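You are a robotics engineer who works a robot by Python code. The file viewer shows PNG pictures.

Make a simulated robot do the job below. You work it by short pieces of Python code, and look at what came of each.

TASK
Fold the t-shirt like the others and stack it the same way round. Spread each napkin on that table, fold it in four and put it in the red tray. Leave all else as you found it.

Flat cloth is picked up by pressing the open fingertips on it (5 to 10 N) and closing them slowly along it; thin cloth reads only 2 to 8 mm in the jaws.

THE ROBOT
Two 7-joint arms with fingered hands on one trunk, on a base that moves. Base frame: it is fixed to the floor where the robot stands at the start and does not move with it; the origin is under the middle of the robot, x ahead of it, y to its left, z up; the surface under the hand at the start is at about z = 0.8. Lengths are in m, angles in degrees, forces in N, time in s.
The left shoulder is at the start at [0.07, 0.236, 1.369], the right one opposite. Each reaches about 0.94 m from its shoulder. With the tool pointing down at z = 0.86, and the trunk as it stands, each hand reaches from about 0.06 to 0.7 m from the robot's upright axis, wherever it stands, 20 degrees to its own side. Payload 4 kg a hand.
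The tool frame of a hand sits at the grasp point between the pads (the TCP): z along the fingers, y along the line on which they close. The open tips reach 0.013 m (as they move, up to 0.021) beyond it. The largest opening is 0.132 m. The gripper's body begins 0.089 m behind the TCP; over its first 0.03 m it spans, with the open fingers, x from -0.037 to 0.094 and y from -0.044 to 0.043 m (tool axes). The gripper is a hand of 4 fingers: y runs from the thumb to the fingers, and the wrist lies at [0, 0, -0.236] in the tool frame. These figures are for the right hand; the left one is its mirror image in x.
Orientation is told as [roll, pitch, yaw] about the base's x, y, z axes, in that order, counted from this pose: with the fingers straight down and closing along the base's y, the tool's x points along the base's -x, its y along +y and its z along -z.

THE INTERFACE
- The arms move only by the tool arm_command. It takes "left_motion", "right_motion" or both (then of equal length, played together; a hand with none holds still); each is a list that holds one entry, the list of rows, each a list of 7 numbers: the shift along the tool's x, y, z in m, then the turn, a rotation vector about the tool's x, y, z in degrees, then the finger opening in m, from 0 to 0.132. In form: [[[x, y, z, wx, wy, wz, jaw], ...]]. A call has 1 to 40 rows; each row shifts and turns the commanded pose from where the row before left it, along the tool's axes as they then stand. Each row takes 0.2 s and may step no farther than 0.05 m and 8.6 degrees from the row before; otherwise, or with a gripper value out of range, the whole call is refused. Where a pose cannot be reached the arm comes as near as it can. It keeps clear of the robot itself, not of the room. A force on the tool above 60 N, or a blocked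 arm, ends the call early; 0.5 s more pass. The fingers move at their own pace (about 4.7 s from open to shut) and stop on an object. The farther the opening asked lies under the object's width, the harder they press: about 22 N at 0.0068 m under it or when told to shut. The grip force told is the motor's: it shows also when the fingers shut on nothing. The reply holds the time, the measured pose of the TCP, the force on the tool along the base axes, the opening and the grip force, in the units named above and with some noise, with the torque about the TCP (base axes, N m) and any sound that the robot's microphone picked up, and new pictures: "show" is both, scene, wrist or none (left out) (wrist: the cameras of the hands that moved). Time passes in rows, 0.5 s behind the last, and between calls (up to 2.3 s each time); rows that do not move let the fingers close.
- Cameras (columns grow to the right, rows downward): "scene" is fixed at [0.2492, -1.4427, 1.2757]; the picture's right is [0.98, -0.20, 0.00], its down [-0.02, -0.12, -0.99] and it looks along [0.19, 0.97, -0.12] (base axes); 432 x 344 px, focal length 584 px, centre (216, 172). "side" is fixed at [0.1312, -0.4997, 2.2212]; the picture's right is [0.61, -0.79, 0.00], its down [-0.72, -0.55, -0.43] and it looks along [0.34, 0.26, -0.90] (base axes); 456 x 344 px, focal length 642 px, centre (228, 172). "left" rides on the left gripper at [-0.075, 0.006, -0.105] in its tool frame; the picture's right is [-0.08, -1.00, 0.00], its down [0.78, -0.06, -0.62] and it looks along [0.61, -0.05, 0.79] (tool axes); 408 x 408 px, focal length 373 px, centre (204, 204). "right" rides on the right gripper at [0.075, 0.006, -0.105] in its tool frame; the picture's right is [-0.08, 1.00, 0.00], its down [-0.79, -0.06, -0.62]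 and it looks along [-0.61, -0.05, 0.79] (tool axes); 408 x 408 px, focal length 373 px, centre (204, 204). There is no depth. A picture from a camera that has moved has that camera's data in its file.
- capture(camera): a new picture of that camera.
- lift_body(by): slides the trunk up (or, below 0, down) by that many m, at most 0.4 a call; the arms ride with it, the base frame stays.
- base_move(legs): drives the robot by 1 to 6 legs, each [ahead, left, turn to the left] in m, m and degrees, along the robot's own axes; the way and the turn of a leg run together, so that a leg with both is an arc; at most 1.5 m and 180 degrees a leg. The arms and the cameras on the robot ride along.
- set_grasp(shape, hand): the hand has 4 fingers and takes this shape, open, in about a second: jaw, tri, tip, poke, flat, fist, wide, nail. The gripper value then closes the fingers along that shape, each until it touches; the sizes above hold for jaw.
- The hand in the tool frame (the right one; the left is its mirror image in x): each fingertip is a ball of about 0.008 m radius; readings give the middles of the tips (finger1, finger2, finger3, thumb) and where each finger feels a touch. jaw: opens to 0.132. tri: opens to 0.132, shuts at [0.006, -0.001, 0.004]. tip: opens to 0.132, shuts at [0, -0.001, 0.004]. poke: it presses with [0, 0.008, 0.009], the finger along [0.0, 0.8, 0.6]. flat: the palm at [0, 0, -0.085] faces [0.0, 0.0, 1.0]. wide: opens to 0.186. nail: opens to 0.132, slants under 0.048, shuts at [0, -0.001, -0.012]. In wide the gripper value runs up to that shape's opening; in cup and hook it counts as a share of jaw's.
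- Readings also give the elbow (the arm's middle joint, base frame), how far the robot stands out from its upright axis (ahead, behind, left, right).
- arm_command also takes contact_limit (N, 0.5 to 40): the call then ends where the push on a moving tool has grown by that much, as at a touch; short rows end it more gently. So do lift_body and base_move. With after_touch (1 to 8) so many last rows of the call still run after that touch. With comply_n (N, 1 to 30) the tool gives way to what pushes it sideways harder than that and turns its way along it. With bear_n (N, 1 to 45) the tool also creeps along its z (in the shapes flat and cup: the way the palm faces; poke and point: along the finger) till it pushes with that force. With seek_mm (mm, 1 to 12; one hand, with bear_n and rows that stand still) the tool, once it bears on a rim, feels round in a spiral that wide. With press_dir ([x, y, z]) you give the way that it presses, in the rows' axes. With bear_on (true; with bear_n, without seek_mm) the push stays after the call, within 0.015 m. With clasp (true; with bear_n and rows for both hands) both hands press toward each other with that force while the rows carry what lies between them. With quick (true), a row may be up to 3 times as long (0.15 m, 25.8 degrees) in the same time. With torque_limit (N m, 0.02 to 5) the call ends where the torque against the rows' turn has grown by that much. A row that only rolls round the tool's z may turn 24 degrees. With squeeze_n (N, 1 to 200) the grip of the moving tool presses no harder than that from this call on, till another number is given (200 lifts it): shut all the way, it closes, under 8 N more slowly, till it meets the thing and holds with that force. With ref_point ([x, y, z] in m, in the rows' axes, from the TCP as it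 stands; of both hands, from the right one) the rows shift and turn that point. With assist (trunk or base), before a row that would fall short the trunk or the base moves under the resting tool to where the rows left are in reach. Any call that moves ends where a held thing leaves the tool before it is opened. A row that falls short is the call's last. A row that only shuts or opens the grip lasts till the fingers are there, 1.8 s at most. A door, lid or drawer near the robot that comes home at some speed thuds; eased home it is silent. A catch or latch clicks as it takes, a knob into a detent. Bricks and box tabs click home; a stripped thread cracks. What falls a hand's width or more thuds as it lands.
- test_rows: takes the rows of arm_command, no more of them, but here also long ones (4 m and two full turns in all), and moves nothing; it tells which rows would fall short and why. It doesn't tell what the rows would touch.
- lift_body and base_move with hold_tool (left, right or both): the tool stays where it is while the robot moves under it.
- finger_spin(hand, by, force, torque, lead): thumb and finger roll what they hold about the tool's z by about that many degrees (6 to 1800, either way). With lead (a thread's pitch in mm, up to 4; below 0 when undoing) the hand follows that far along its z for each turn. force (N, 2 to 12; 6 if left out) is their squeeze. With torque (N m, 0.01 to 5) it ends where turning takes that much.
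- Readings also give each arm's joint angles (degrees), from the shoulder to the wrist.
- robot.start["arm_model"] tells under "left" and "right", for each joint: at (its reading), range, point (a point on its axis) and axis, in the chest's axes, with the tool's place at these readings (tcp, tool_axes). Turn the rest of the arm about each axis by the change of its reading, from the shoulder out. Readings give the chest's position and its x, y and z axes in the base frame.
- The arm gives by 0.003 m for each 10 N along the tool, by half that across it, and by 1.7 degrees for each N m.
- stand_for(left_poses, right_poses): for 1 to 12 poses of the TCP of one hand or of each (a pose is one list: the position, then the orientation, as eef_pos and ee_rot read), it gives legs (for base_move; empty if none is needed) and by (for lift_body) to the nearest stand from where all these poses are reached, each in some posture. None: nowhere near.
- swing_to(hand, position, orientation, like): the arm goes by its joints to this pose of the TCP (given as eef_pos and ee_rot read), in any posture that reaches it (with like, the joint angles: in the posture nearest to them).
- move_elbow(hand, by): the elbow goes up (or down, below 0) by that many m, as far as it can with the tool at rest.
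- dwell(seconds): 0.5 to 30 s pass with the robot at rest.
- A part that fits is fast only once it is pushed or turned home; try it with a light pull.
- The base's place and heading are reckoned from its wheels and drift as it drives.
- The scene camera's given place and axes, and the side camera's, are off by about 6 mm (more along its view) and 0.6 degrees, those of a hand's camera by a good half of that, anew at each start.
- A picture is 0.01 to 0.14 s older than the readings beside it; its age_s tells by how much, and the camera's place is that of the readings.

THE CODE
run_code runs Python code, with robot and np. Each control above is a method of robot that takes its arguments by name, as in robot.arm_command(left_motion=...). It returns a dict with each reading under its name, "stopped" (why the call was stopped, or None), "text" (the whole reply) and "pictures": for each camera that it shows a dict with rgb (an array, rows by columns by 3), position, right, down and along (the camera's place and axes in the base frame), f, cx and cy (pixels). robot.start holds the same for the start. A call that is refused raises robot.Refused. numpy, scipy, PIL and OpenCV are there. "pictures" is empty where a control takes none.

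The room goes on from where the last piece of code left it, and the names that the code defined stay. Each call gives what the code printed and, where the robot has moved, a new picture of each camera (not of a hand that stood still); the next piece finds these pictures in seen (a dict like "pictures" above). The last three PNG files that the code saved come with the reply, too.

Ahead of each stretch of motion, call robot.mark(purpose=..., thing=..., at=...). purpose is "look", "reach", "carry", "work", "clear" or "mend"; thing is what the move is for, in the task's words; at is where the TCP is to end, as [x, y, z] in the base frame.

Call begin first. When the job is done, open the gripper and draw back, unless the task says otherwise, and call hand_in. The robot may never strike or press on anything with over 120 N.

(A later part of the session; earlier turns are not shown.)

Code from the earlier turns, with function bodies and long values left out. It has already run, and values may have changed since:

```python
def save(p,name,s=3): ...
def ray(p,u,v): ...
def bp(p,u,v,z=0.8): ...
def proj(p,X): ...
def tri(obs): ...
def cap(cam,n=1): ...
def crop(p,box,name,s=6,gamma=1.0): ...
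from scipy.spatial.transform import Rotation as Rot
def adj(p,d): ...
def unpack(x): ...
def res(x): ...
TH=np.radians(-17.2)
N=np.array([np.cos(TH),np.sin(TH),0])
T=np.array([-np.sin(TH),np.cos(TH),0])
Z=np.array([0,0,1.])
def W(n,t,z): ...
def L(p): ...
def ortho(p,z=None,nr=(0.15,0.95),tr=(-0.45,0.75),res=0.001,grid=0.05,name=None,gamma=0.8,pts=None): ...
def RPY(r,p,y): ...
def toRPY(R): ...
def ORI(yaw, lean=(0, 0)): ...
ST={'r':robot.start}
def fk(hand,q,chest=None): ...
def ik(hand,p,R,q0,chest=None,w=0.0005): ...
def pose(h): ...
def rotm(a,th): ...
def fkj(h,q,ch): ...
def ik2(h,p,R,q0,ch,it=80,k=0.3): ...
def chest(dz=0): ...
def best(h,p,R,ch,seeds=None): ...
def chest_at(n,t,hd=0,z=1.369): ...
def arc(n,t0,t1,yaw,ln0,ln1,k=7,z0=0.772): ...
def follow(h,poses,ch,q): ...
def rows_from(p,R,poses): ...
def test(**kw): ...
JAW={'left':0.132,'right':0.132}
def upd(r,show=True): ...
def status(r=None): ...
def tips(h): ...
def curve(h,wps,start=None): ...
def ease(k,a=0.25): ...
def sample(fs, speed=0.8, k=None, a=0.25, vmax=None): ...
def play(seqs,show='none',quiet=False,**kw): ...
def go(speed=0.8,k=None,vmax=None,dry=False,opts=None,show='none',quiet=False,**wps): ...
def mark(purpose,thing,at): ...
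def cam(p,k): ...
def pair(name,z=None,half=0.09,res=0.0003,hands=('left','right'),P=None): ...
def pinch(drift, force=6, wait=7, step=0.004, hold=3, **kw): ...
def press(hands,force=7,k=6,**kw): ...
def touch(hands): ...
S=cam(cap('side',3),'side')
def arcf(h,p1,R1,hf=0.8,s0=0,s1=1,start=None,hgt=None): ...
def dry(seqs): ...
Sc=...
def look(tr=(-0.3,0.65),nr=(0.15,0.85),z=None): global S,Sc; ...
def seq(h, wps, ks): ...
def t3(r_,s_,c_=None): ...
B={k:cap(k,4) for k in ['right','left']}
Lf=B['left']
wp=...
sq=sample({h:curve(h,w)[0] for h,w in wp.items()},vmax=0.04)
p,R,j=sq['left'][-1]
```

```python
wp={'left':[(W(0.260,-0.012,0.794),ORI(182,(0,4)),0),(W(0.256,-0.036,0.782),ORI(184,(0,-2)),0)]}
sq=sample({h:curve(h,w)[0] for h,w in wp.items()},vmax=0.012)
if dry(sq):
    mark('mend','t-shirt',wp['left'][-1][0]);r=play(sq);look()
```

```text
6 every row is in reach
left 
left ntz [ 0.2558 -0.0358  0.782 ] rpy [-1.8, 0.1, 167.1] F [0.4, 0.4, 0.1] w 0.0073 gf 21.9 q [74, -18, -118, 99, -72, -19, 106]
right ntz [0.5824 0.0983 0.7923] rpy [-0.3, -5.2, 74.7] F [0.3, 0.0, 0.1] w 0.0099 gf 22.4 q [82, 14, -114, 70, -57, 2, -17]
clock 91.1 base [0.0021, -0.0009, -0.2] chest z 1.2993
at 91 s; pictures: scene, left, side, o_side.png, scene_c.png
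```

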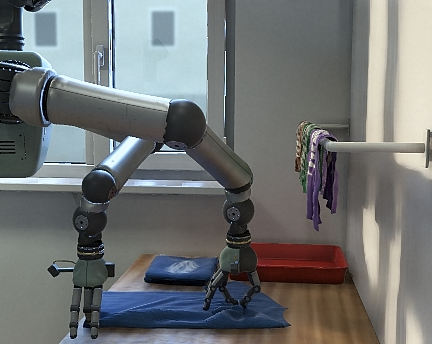

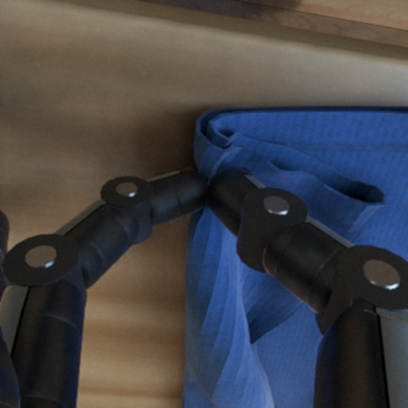

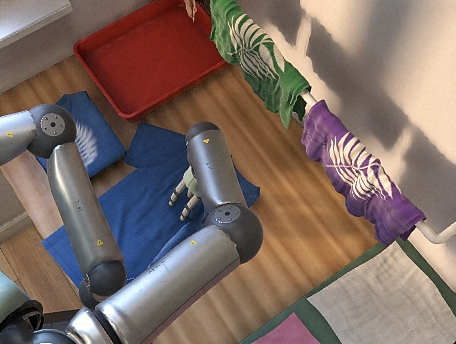

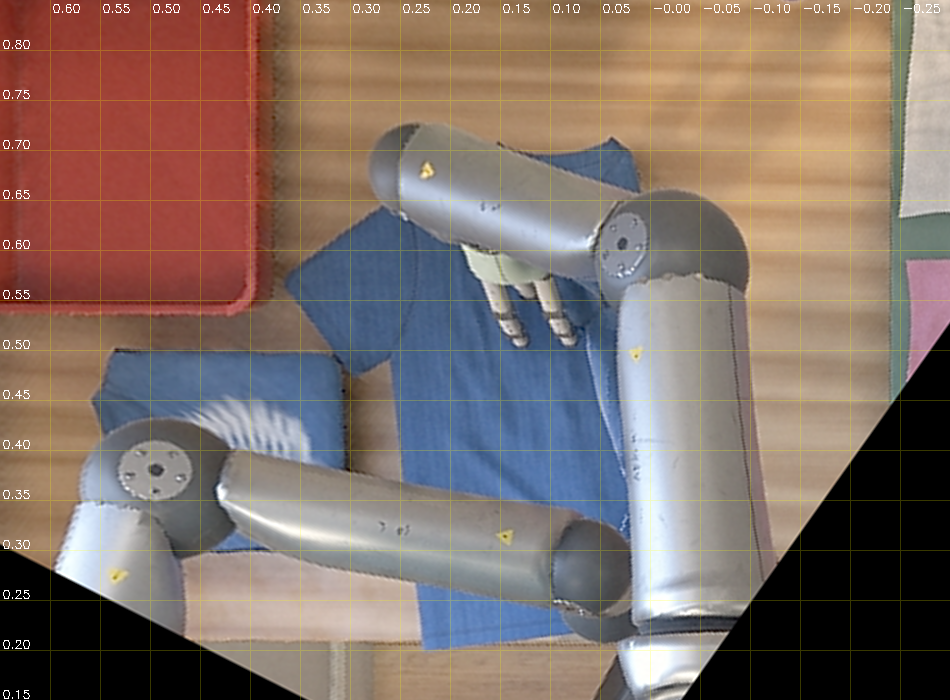

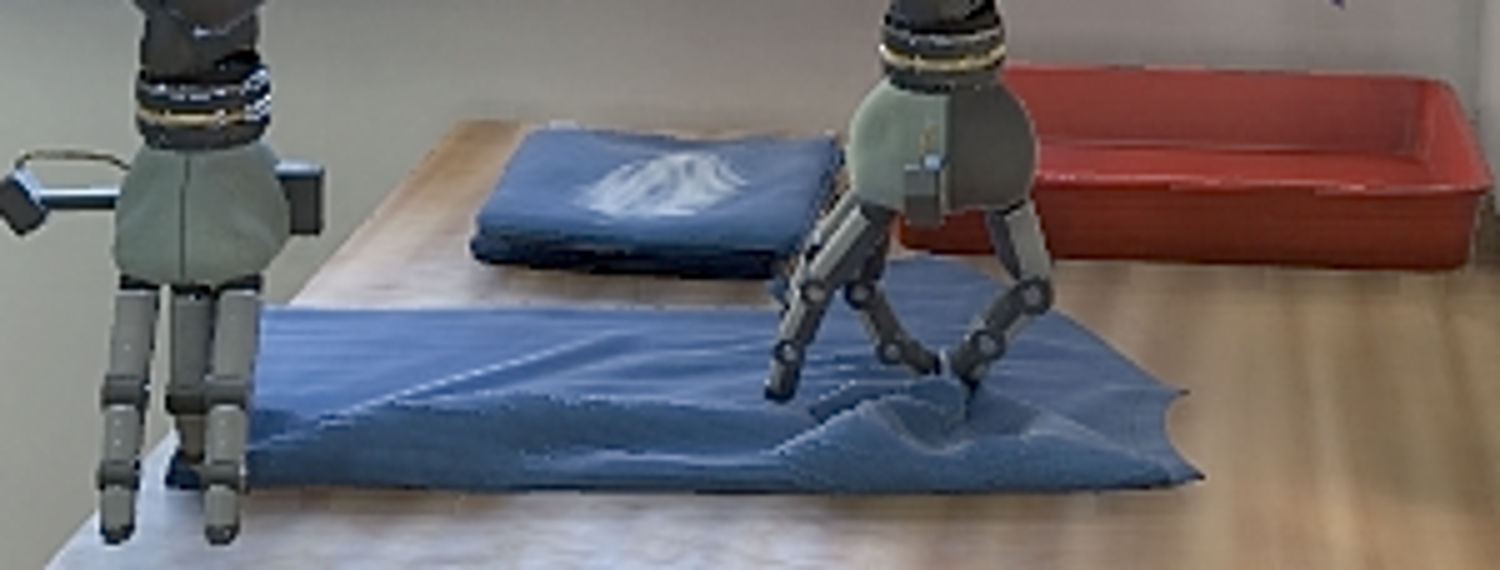

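```python
JAW['left']=0.0;JAW['right']=0.0
sq={'right':seq('right',[(W(0.582,0.108,0.7805),ORI(92,(0,-2)),0.0),(W(0.584,0.108,0.7805),ORI(92,(0,-2)),0.042),(W(0.58,0.10,0.83),ORI(92,(0,-3)),0.045),(W(0.47,-0.02,0.93),ORI(90,(0,-5)),0.045)],[3,7,3,5]),
    'left':seq('left',[(W(0.256,-0.036,0.782),ORI(184,(0,-2)),0.012),(W(0.256,-0.038,0.785),ORI(184,(0,-2)),0.032),(W(0.26,-0.03,0.84),ORI(180,(0,3)),0.04),(W(0.36,0.15,0.93),ORI(145,(0,8)),0.04)],[3,5,4,6])}
if dry(sq):
    mark('clear','t-shirt',W(0.47,-0.02,0.93));r=play(sq);look()
```

```text
18 every row is in reach
left 
left ntz [0.3605 0.1496 0.9304] rpy [6.6, 4.6, 127.9] F [0.5, 0.6, -0.1] w 0.038 gf 0.0 q [96, 24, -109, 121, -65, -2, 43]
right ntz [ 0.4711 -0.0199  0.9297] rpy [0.1, -4.8, 73.1] F [0.6, -0.2, -0.1] w 0.0455 gf 0.0 q [95, 41, -108, 120, -71, -4, 4]
clock 96.3 base [0.0021, -0.0009, -0.2] chest z 1.3002
at 96 s; pictures: scene, right, left, side, o_side.png, scene_c.png
```

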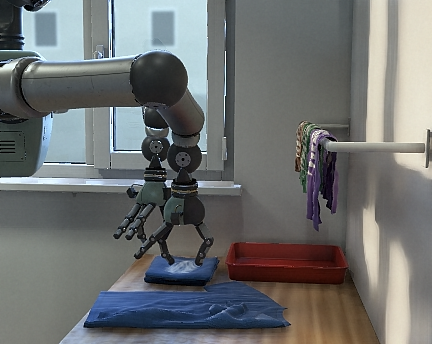

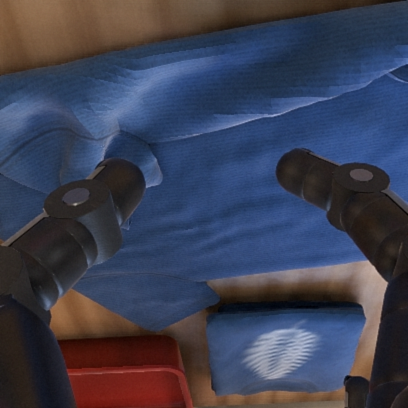

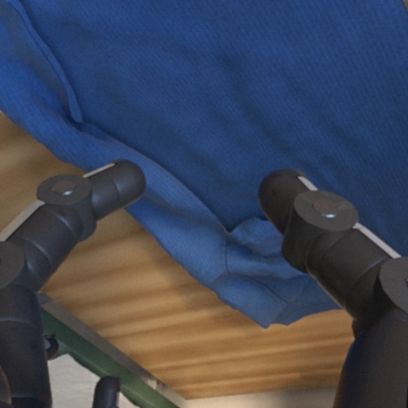

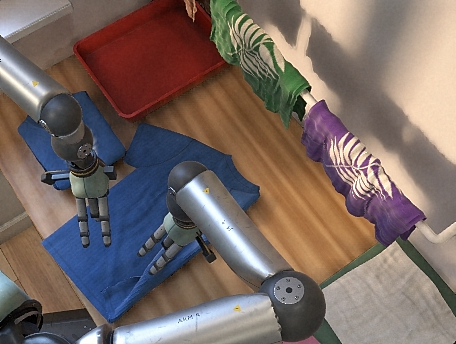

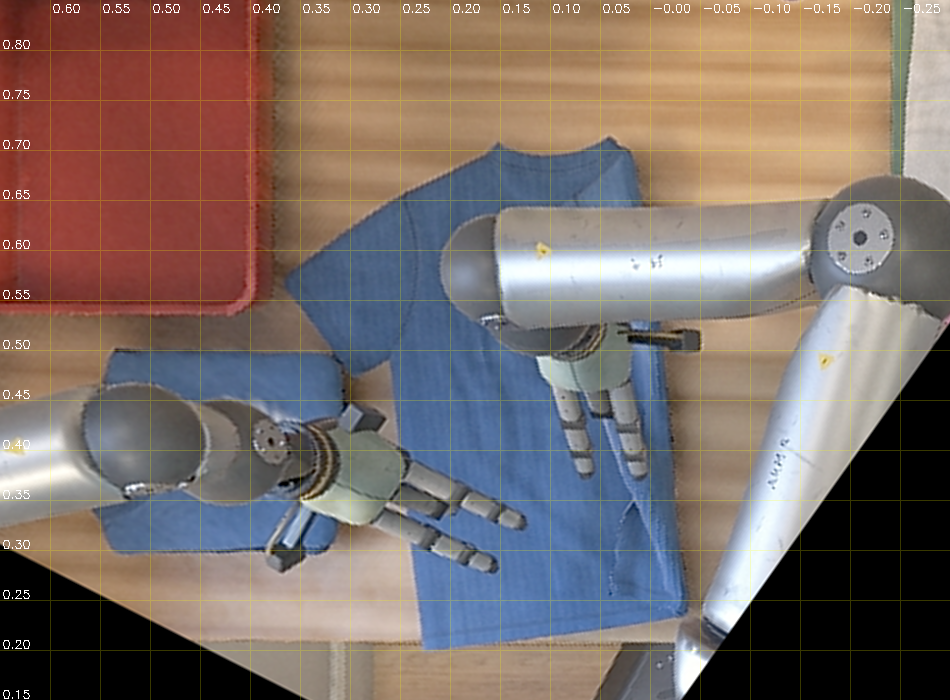

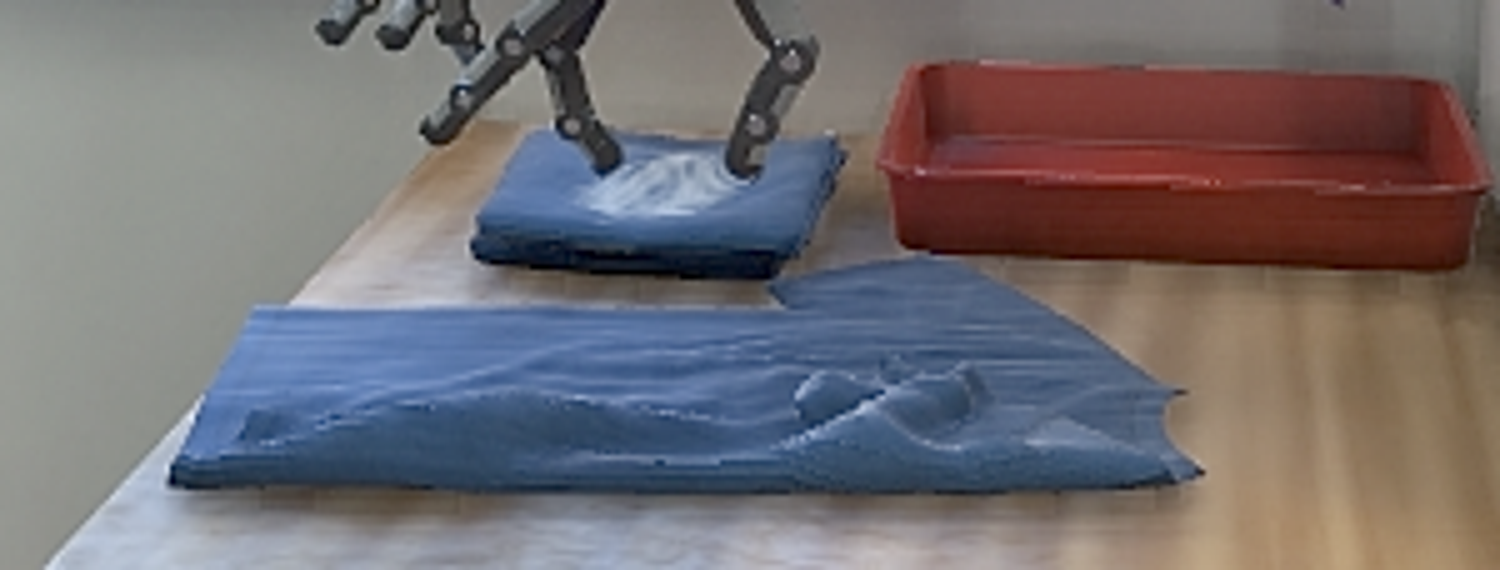

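```python
def base_now():
    x,y,hd=ST['r']['robot x, y, heading'];q=L([x,y,0]);return q[0],q[1],hd-np.degrees(TH)
def leg_to(n,t,hd):
    n0,t0,h0=base_now();d=np.array([n-n0,t-t0]);a=np.radians((h0+hd)/2);dh=np.radians(hd-h0)
    v=np.array([[np.cos(a),np.sin(a)],[-np.sin(a),np.cos(a)]])@d/(np.sinc(dh/2/np.pi))
    return [float(v[0]),float(v[1]),float(hd-h0)]
lg=leg_to(0.0,0.165,-9);print(base_now(),lg)
mark('reach','t-shirt',W(0.39,0.15,0.93))
r=upd(robot.base_move(legs=[lg]));print(base_now())
look()
```

```text
(np.float64(0.002272221805496563), np.float64(-0.0002387636208176113), np.float64(17.0)) [0.009339715970072904, 0.1664189658481419, -26.0]
left ntz [0.3843 0.1385 0.9301] rpy [6.6, 4.6, 101.9] F [0.4, 0.5, 0.0] w 0.038 gf 0.0 q [96, 24, -109, 121, -65, -2, 43]
right ntz [ 0.409  -0.0618  0.9303] rpy [0.1, -4.8, 47.1] F [0.1, 0.1, 0.1] w 0.0455 gf 0.0 q [95, 41, -108, 120, -71, -4, 4]
clock 98.5 base [0.0378, 0.1555, -26.2] chest z 1.3004
(np.float64(-0.009873079693624663), np.float64(0.15972354960168939), np.float64(-9.0))
at 98 s; pictures: scene, right, left, side, o_side.png, scene_c.png
```

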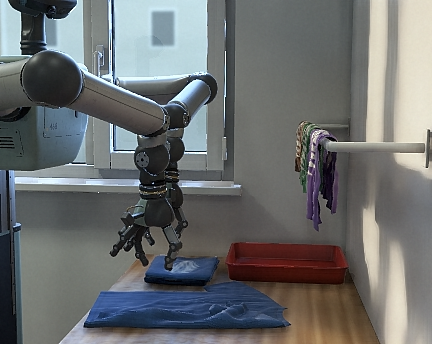

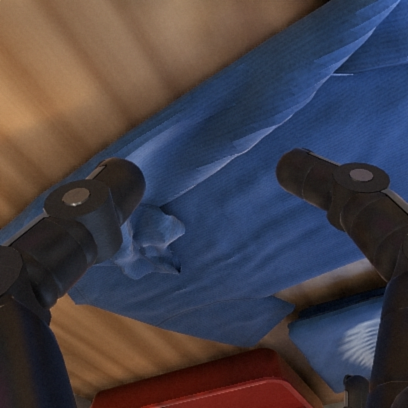

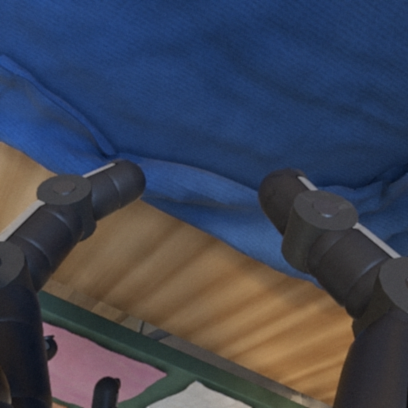

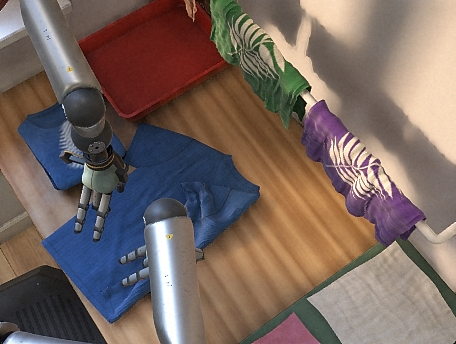

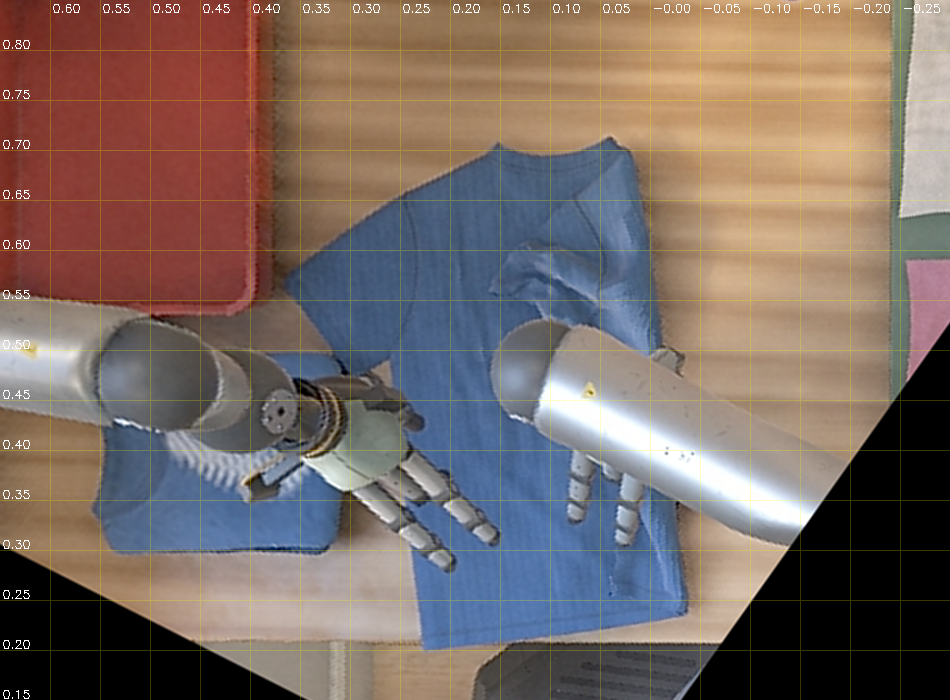

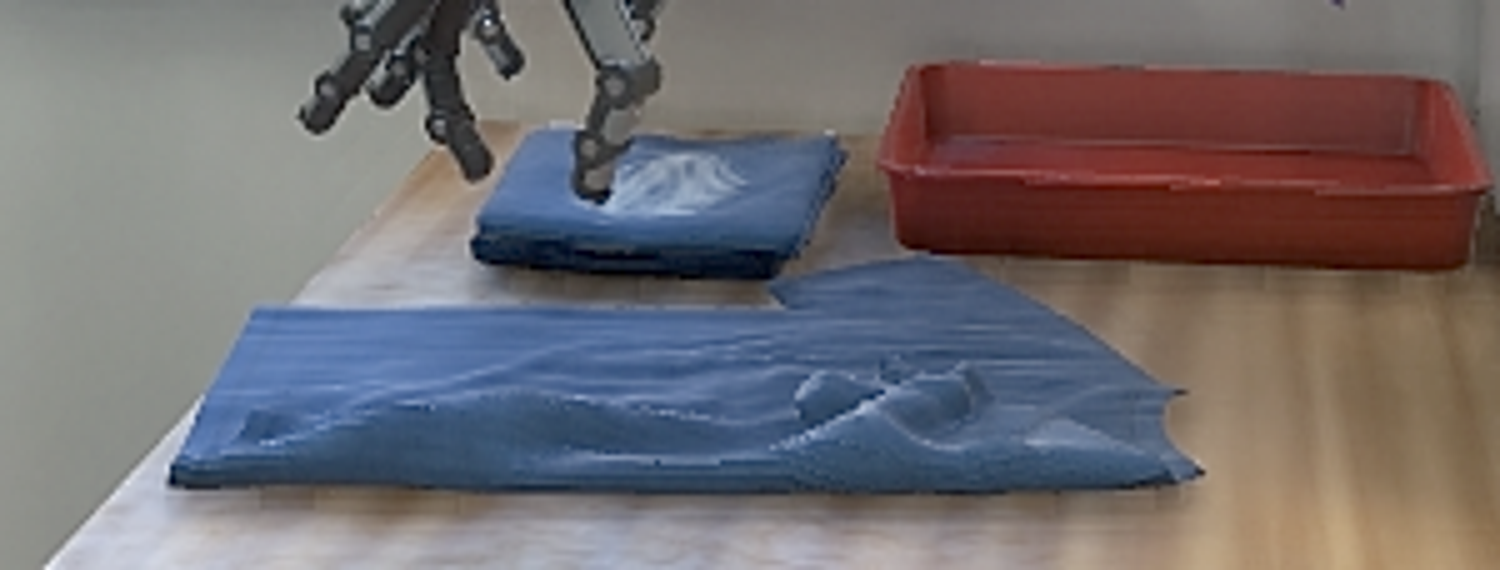

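```python
SA=np.radians(6.5);O=W(0.222,0.046,0);U=np.cos(SA)*N+np.sin(SA)*T;V=-np.sin(SA)*N+np.cos(SA)*T
def SH(a,b,z): return O+a*U+b*V+z*Z
def rot(ax,deg,R): return Rot.from_rotvec(np.asarray(ax)/np.linalg.norm(ax)*np.radians(deg)).as_matrix()@R
def GR(yaw,lean,level=0.2):
    # lean>0: wrist toward direction (cos yaw, sin yaw) in table frame, about the closing axis; level>0: thumb lower
    R=ORI(yaw);R=R@Rot.from_euler('x',-level,degrees=True).as_matrix();d=np.cos(np.radians(yaw))*N+np.sin(np.radians(yaw))*T
    return rot(np.cross(Z,d),lean,R)
print(toRPY(GR(90,15,1.0)),toRPY(ORI(90,(1,15))))
for l0 in(10,20,30):
    Rr0=GR(96.5,l0)
    print('R',l0,test(right=[(SH(0.05,0.16,0.85),Rr0,0.045),(SH(0.05,0.163,0.773),Rr0,0.045),(SH(0.05,0.12,0.82),rot(U,40,Rr0),0),(SH(0.05,0.07,0.812),rot(U,55+l0,Rr0),0)]).split('fingertips')[0])
Rl0=GR(124,25)
for ro in(35,45,55):
  for bk in (0,15):
    print('L',ro,bk,test(left=[(SH(0.346,0.239,0.85),Rl0,0.045),(SH(0.346,0.239,0.773),Rl0,0.045),(SH(0.346,0.12,0.875),rot(U,20,Rl0),0),(SH(0.34,0.035,0.83),rot(V,-bk,rot(U,ro,Rl0)),0)]).split('fingertips')[0])
q,e,P,mg=ik2('left',SH(0.346,0.239,0.773),Rl0,ST['r']['left_joint angles'],chest(),k=0.0);print(q.round(),e,L(P[3]))
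```

```text
[ 1.  15.  72.8] [ 1.0235 14.9992 72.9347]
R 10 right hand would fall short: row 1, 3, 4 (row 1: the arm would meet the other arm; short by 0.022 m and 2.0 degrees; another posture of the arm reaches the last pose; with assist the robot looks for a place from which the rows are in reach)
right 
R 20 right hand would fall short: row 1, 2, 3 (row 1: the arm would meet the other arm; short by 0.181 m and 22.0 degrees; another posture of the arm reaches the last pose; with assist the robot looks for a place from which the rows are in reach)
right 
R 30 right hand would fall short: row 1, 2, 3 (row 1: the arm would meet the other arm; short by 0.198 m and 29.0 degrees; another posture of the arm reaches the last pose; with assist the robot looks for a place from which the rows are in reach)
right 
L 35 0 every row is in reach
left 
L 35 15 every row is in reach
left 
L 45 0 every row is in reach
left 
L 45 15 left hand would fall short: row 4 (row 4: the arm would meet the other arm; short by 0.005 m and 1.0 degrees; another posture of the arm reaches the last pose; with assist the robot looks for a place from which the rows are in reach)
left 
L 55 0 left hand would fall short: row 4 (row 4: joint 2, 5 at its end (1 is at the shoulder); short by 0.008 m and 3.0 degrees; another posture of the arm reaches the last pose; with assist the robot looks for a place from which the rows are in reach)
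left 
L 55 15 left hand would fall short: row 4 (row 4: the arm would meet the other arm; short by 0.019 m and 8.0 degrees; another posture of the arm reaches the last pose; with assist the robot looks for a place from which the rows are in reach)
left 
[  78.   55. -122.  101.  -25.  -11.  -10.] 2.352827546801479e-16 [0.353  0.6199 1.2378]
at 98 s; pictures: scene, side
```

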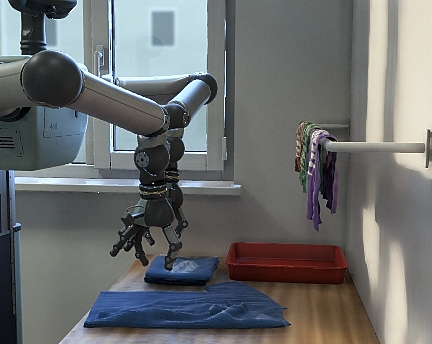

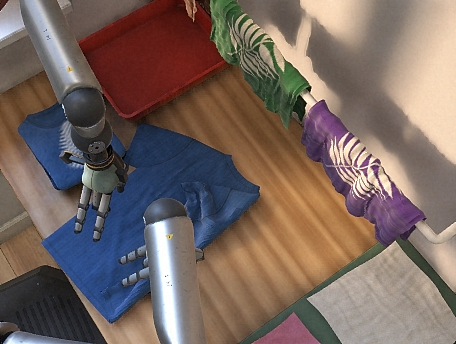

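```python
Rl0=GR(124,8)
q,e,P,mg=ik2('left',SH(0.346,0.239,0.773),Rl0,ST['r']['left_joint angles'],chest(),k=0.0);print(q.round(),e,L(P[3]))
for l0 in(0,10,20,30):
    Rr0=GR(96.5,l0,0.3)
    print('R',l0,test(left=[(SH(0.346,0.239,0.85),Rl0,0.045),(SH(0.346,0.239,0.773),Rl0,0.045),(SH(0.346,0.12,0.875),rot(U,20,Rl0),0),(SH(0.34,0.035,0.82),rot(U,33,Rl0),0)],
      right=[(SH(0.05,0.13,0.85),Rr0,0.045),(SH(0.05,0.163,0.773),Rr0,0.045),(SH(0.05,0.12,0.82),rot(U,40,Rr0),0),(SH(0.05,0.07,0.812),rot(U,55+l0,Rr0),0)]).split('fingertips')[0])
```

```text
[  84.   42. -122.   94.  -46.   -8.    3.] 1.6958375765988574e-16 [0.4026 0.5561 1.252 ]
R 0 every row is in reach
left 
R 10 every row is in reach
left 
R 20 right hand would fall short: row 1, 2 (row 1: joint 2, 5 at its end (1 is at the shoulder); short by 0.014 m and 2.0 degrees; another posture of the arm reaches the last pose; with assist the robot looks for a place from which the rows are in reach)
left 
R 30 right hand would fall short: row 1, 2, 3 (row 1: joint 2, 5 at its end (1 is at the shoulder); short by 0.051 m and 8.0 degrees; another posture of the arm reaches the last pose; with assist the robot looks for a place from which the rows are in reach)
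left
at 98 s; pictures: scene, side
```

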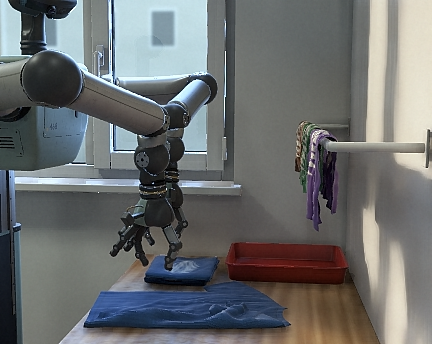

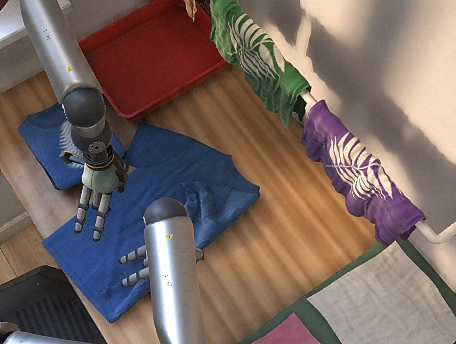

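```python
Rr0=GR(96.5,12,0.3)
wp={'left':[(SH(0.335,0.22,0.87),Rl0,0.042),(SH(0.346,0.239,0.82),Rl0,0.042),(SH(0.346,0.239,0.795),Rl0,0.042)],
    'right':[(SH(0.07,0.06,0.87),GR(88,5),0.042),(SH(0.05,0.158,0.81),Rr0,0.042),(SH(0.05,0.162,0.792),Rr0,0.042)]}
sq=sample({h:curve(h,w)[0] for h,w in wp.items()})
if dry(sq):
    mark('reach','t-shirt',wp['left'][-1][0]);r=play(sq);print(L(r['left_elbow']))
    pair('pair.png',z=0.763,P={k:cap(k,2) for k in('left','right')})
```

```text
13 every row is in reach
left 
left ntz [0.5395 0.3223 0.795 ] rpy [0.1, 8.0, 107.0] F [0.8, 0.4, -0.1] w 0.0386 gf 0.1 q [86, 44, -121, 98, -48, -8, 4]
right ntz [0.254  0.2125 0.7915] rpy [0.4, 12.0, 79.4] F [-0.5, 0.2, 0.2] w 0.0432 gf 0.2 q [74, -23, -118, 94, -81, -13, 15]
clock 102.2 base [0.0378, 0.1556, -26.2] chest z 1.2996
[0.3985 0.5622 1.2648]
at 102 s; pictures: scene, right, left, side, pair.png
```

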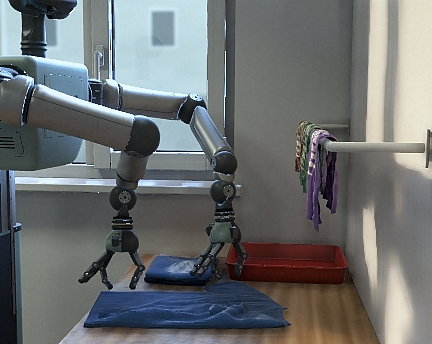

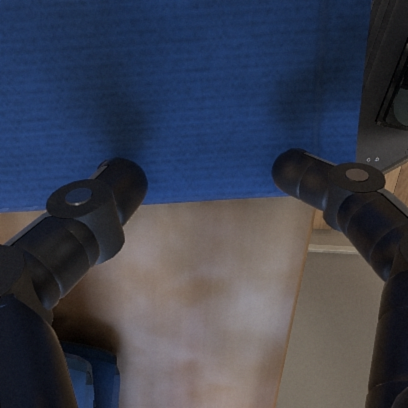

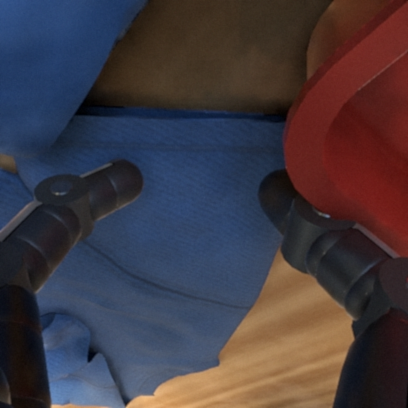

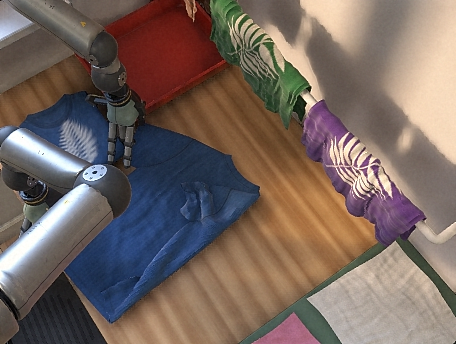

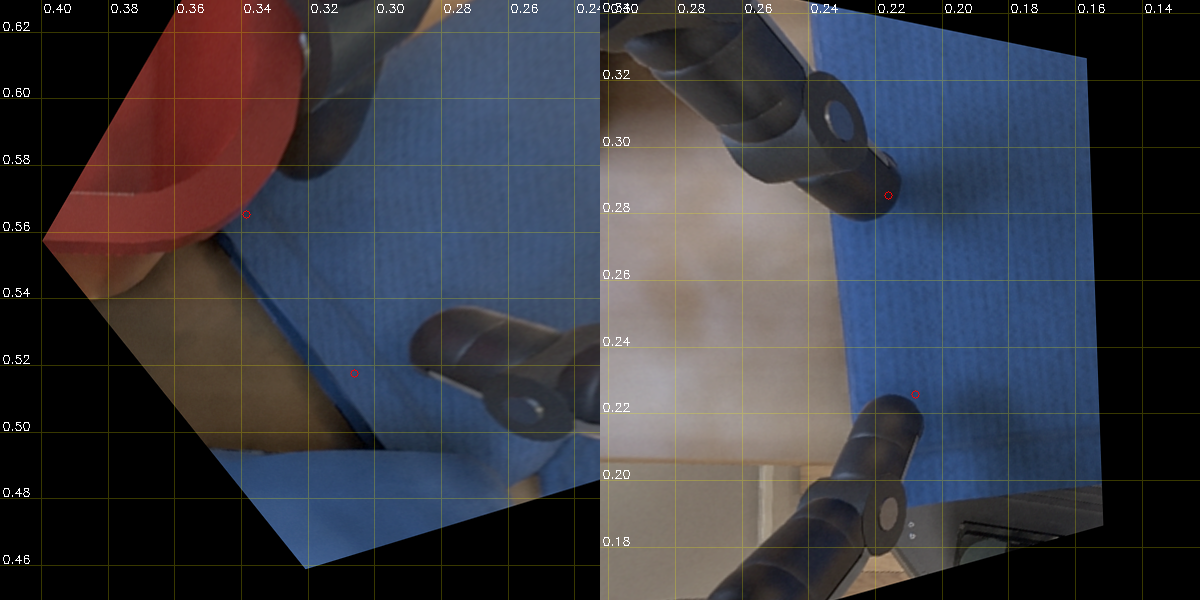

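```python
mark('work','t-shirt',W(0.542,0.314,0.774))
r=go(left=[(W(0.541,0.3135,0.781),Rl0,0.042)],right=[(W(0.2495,0.2105,0.781),Rr0,0.042)],k=3,quiet=True)
r=pinch({'left':-0.008*U,'right':0.008*U},force=8,wait=6)
touch(['left','right'])
```

```text
left ntz [0.5365 0.3101 0.772 ] rpy [-0.1, 8.3, 106.5] F [2.3, -0.1, 8.2] w 0.0089 gf 22.3 q [83, 42, -121, 95, -46, -9, 4]
right ntz [0.2568 0.2099 0.7765] rpy [0.3, 12.0, 79.3] F [-0.8, 0.2, 7.8] w 0.0089 gf 21.5 q [73, -23, -120, 92, -80, -14, 13]
clock 111.0 base [0.0378, 0.1556, -26.2] chest z 1.2999
left ['left_touch: [[-0.0243, 0.0789, 0.0098], -, -, -]'] M tool [-0.089  0.016 -0.003] F tool [ 1.9 -2.2 -8. ]
[[0.5304 0.3061 0.7695]
 [0.5456 0.316  0.7707]] [[-0.0004, 0.0073, 0.0025], [0.0, -0.0108, 0.0013]]
right ['right_touch: [-, -, -, [-0.0066, -0.0118, 0.0135]]'] M tool [ 0.173 -0.012  0.006] F tool [ 1.6  0.9 -7.6]
[[0.2498 0.2088 0.7727]
 [0.2669 0.2107 0.7744]] [[-0.0005, 0.0071, 0.0038], [-0.0001, -0.0101, 0.0021]]
at 111 s; pictures: scene, right, left, side
```

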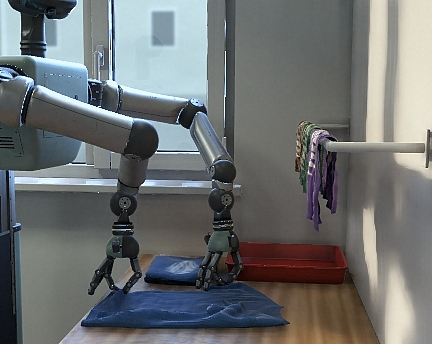

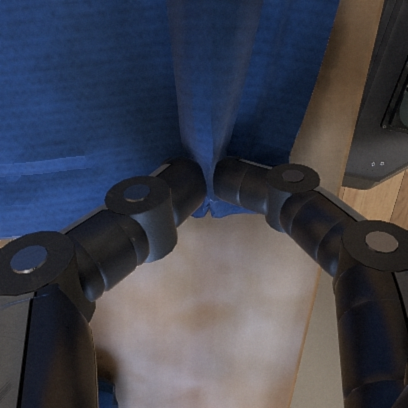

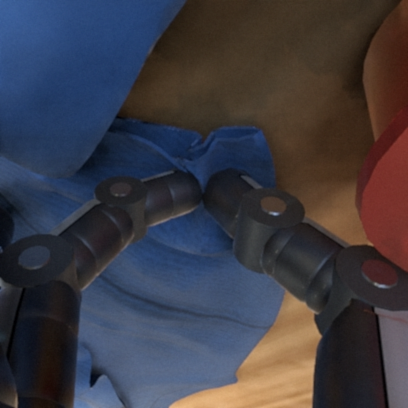

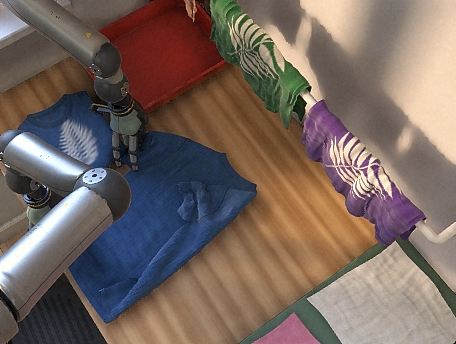

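```python
status();look()
```

```text
left ntz [0.5365 0.3101 0.772 ] rpy [-0.1, 8.3, 106.5] F [2.3, -0.1, 8.2] w 0.0089 gf 22.3 q [83, 42, -121, 95, -46, -9, 4]
right ntz [0.2568 0.2099 0.7765] rpy [0.3, 12.0, 79.3] F [-0.8, 0.2, 7.8] w 0.0089 gf 21.5 q [73, -23, -120, 92, -80, -14, 13]
clock 111.0 base [0.0378, 0.1556, -26.2] chest z 1.2999
at 111 s; pictures: o_side.png, scene_c.png
```

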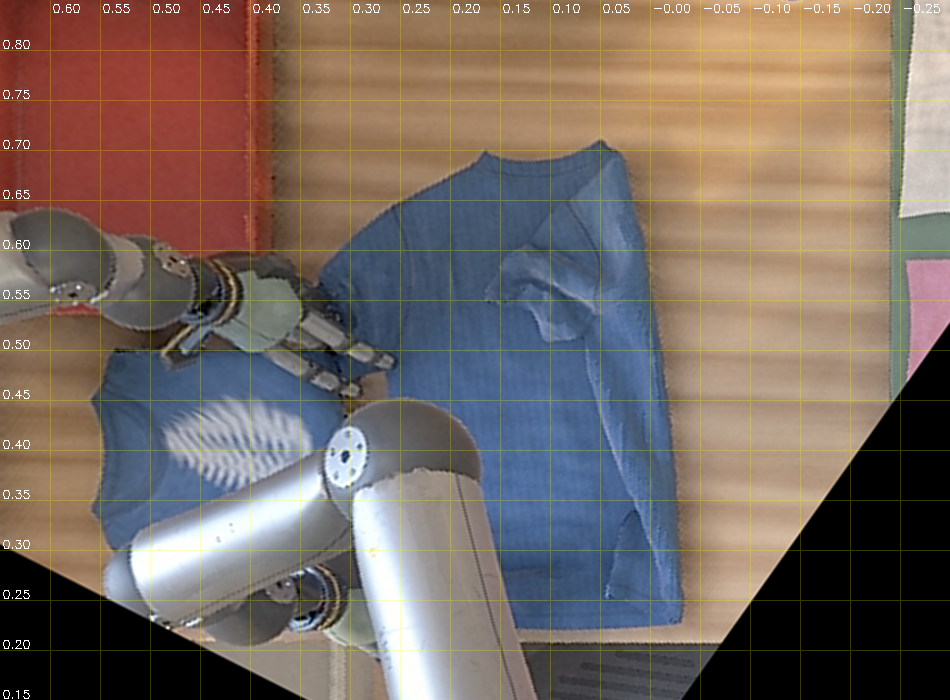

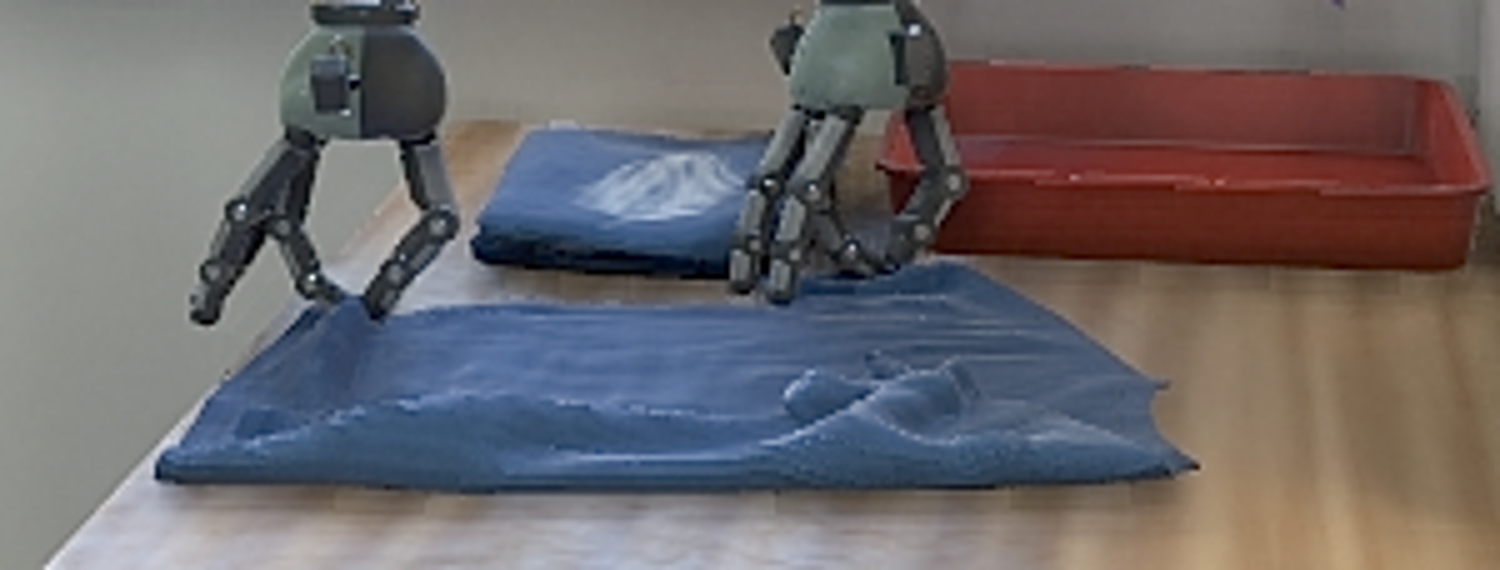

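```python
SA=np.radians(6.8);O=W(0.215,0.05,0);U=np.cos(SA)*N+np.sin(SA)*T;V=-np.sin(SA)*N+np.cos(SA)*T
Rl=lambda a,y:rot(U,a,rot(Z,y,Rl0));Rr=lambda a:rot(U,a,Rr0)
wp={'left':[(SH(0.351,0.208,0.812),Rl(5,-2),0),(SH(0.352,0.17,0.855),Rl(12,-6),0),(SH(0.352,0.115,0.872),Rl(20,-11),0),(SH(0.352,0.07,0.855),Rl(27,-16),0),(SH(0.352,0.04,0.825),Rl(33,-20),0)],
    'right':[(SH(0.059,0.148,0.793),Rr(10),0),(SH(0.057,0.128,0.815),Rr(25),0),(SH(0.055,0.105,0.825),Rr(40),0),(SH(0.054,0.085,0.821),Rr(53),0),(SH(0.053,0.072,0.812),Rr(64),0)]}
sq=sample({h:curve(h,w)[0] for h,w in wp.items()},vmax=0.02)
if dry(sq):
    mark('work','t-shirt',wp['left'][-1][0]);r=play(sq);look()
```

```text
16 every row is in reach
left 
left ntz [0.5585 0.1317 0.8204] rpy [-3.9, -24.8, 87.1] F [-0.6, -0.1, 0.4] w 0.0079 gf 22.1 q [82, -23, -145, 36, -76, 31, -7]
right ntz [0.2588 0.1271 0.8092] rpy [0.5, -52.2, 79.2] F [0.6, -0.3, -1.2] w 0.0056 gf 10.2 q [63, 45, -119, 116, -16, 3, -54]
clock 115.4 base [0.0378, 0.1556, -26.2] chest z 1.3002
at 116 s; pictures: scene, right, left, side, o_side.png, scene_c.png
```

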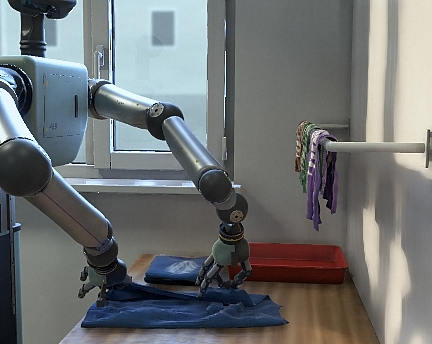

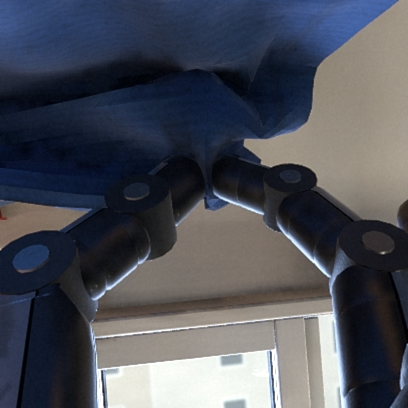

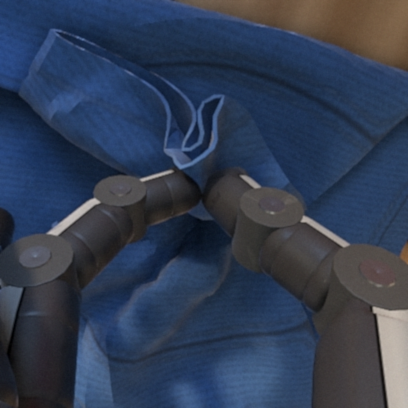

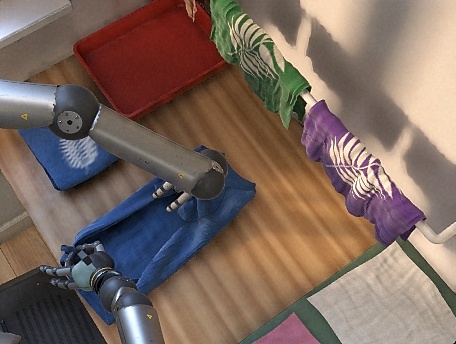

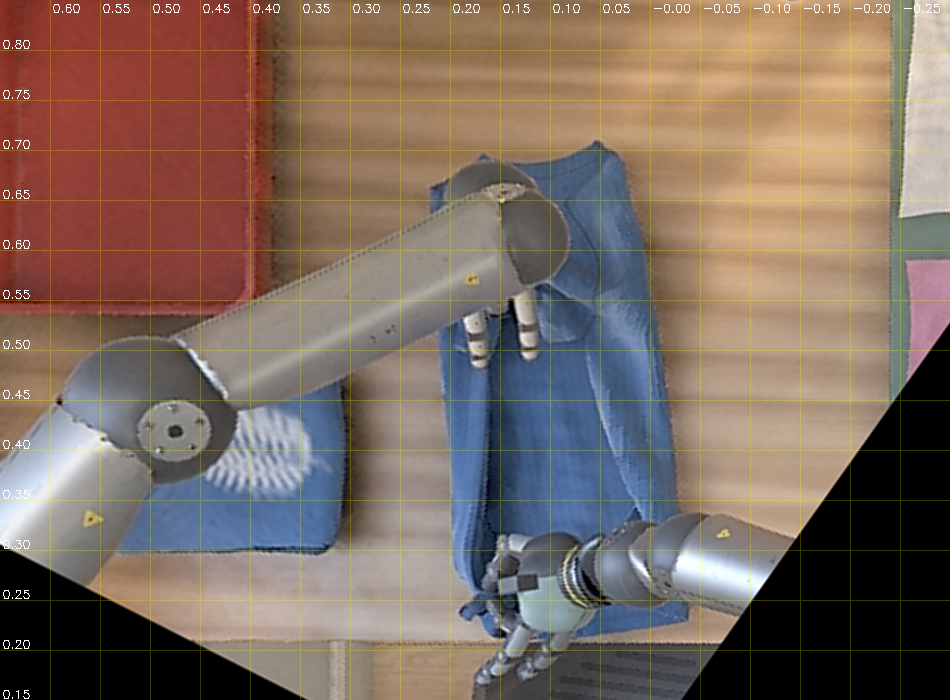

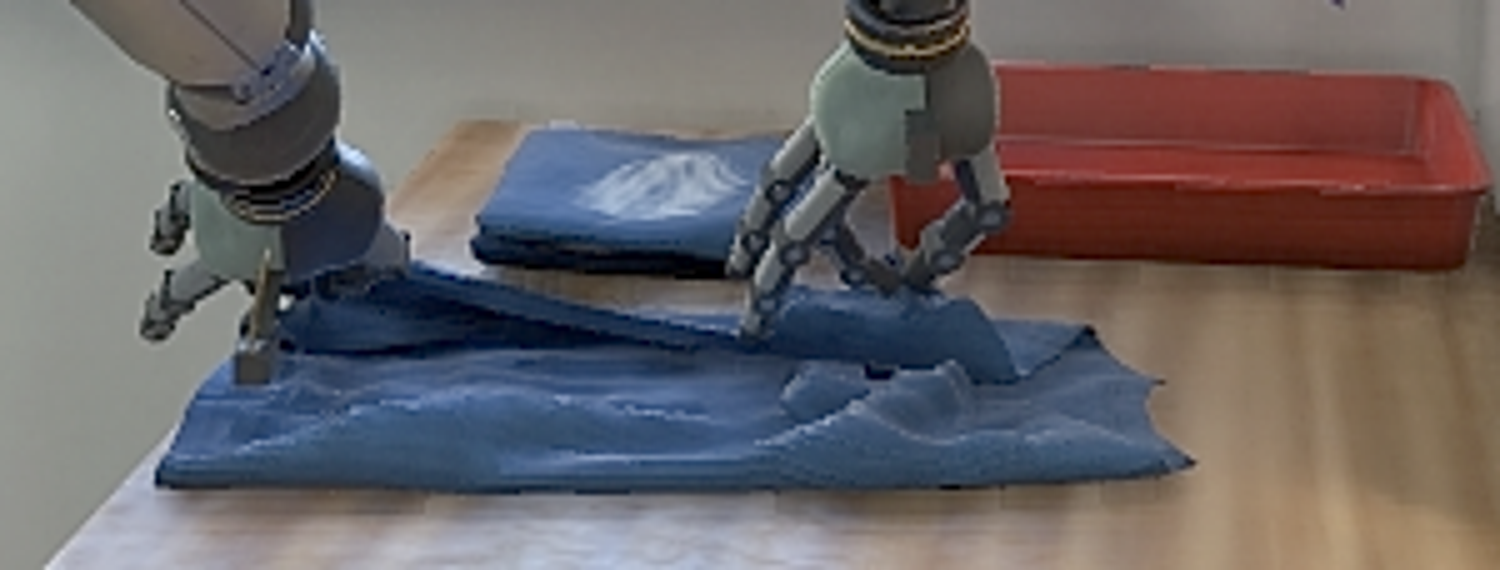

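```python
wp={'left':[(SH(0.35,0.008,0.815),Rl(23,-22),0)],'right':[(SH(0.052,0.035,0.808),Rr(64),0)]}
sq=sample({h:curve(h,w)[0] for h,w in wp.items()},vmax=0.012)
if dry(sq):
    mark('work','t-shirt',wp['left'][-1][0]);r=play(sq);look()
```

```text
4 every row is in reach
left 
left ntz [0.5616 0.0997 0.8147] rpy [-1.8, -14.7, 85.2] F [0.3, 0.4, 0.2] w 0.0079 gf 21.8 q [86, -15, -134, 47, -69, 22, -3]
right ntz [0.2628 0.0906 0.8085] rpy [0.4, -52.1, 79.3] F [0.7, -0.5, -1.4] w 0.0056 gf 9.6 q [64, 50, -120, 115, -17, 8, -57]
clock 116.8 base [0.0378, 0.1556, -26.2] chest z 1.3002
at 117 s; pictures: scene, right, left, side, o_side.png, scene_c.png
```

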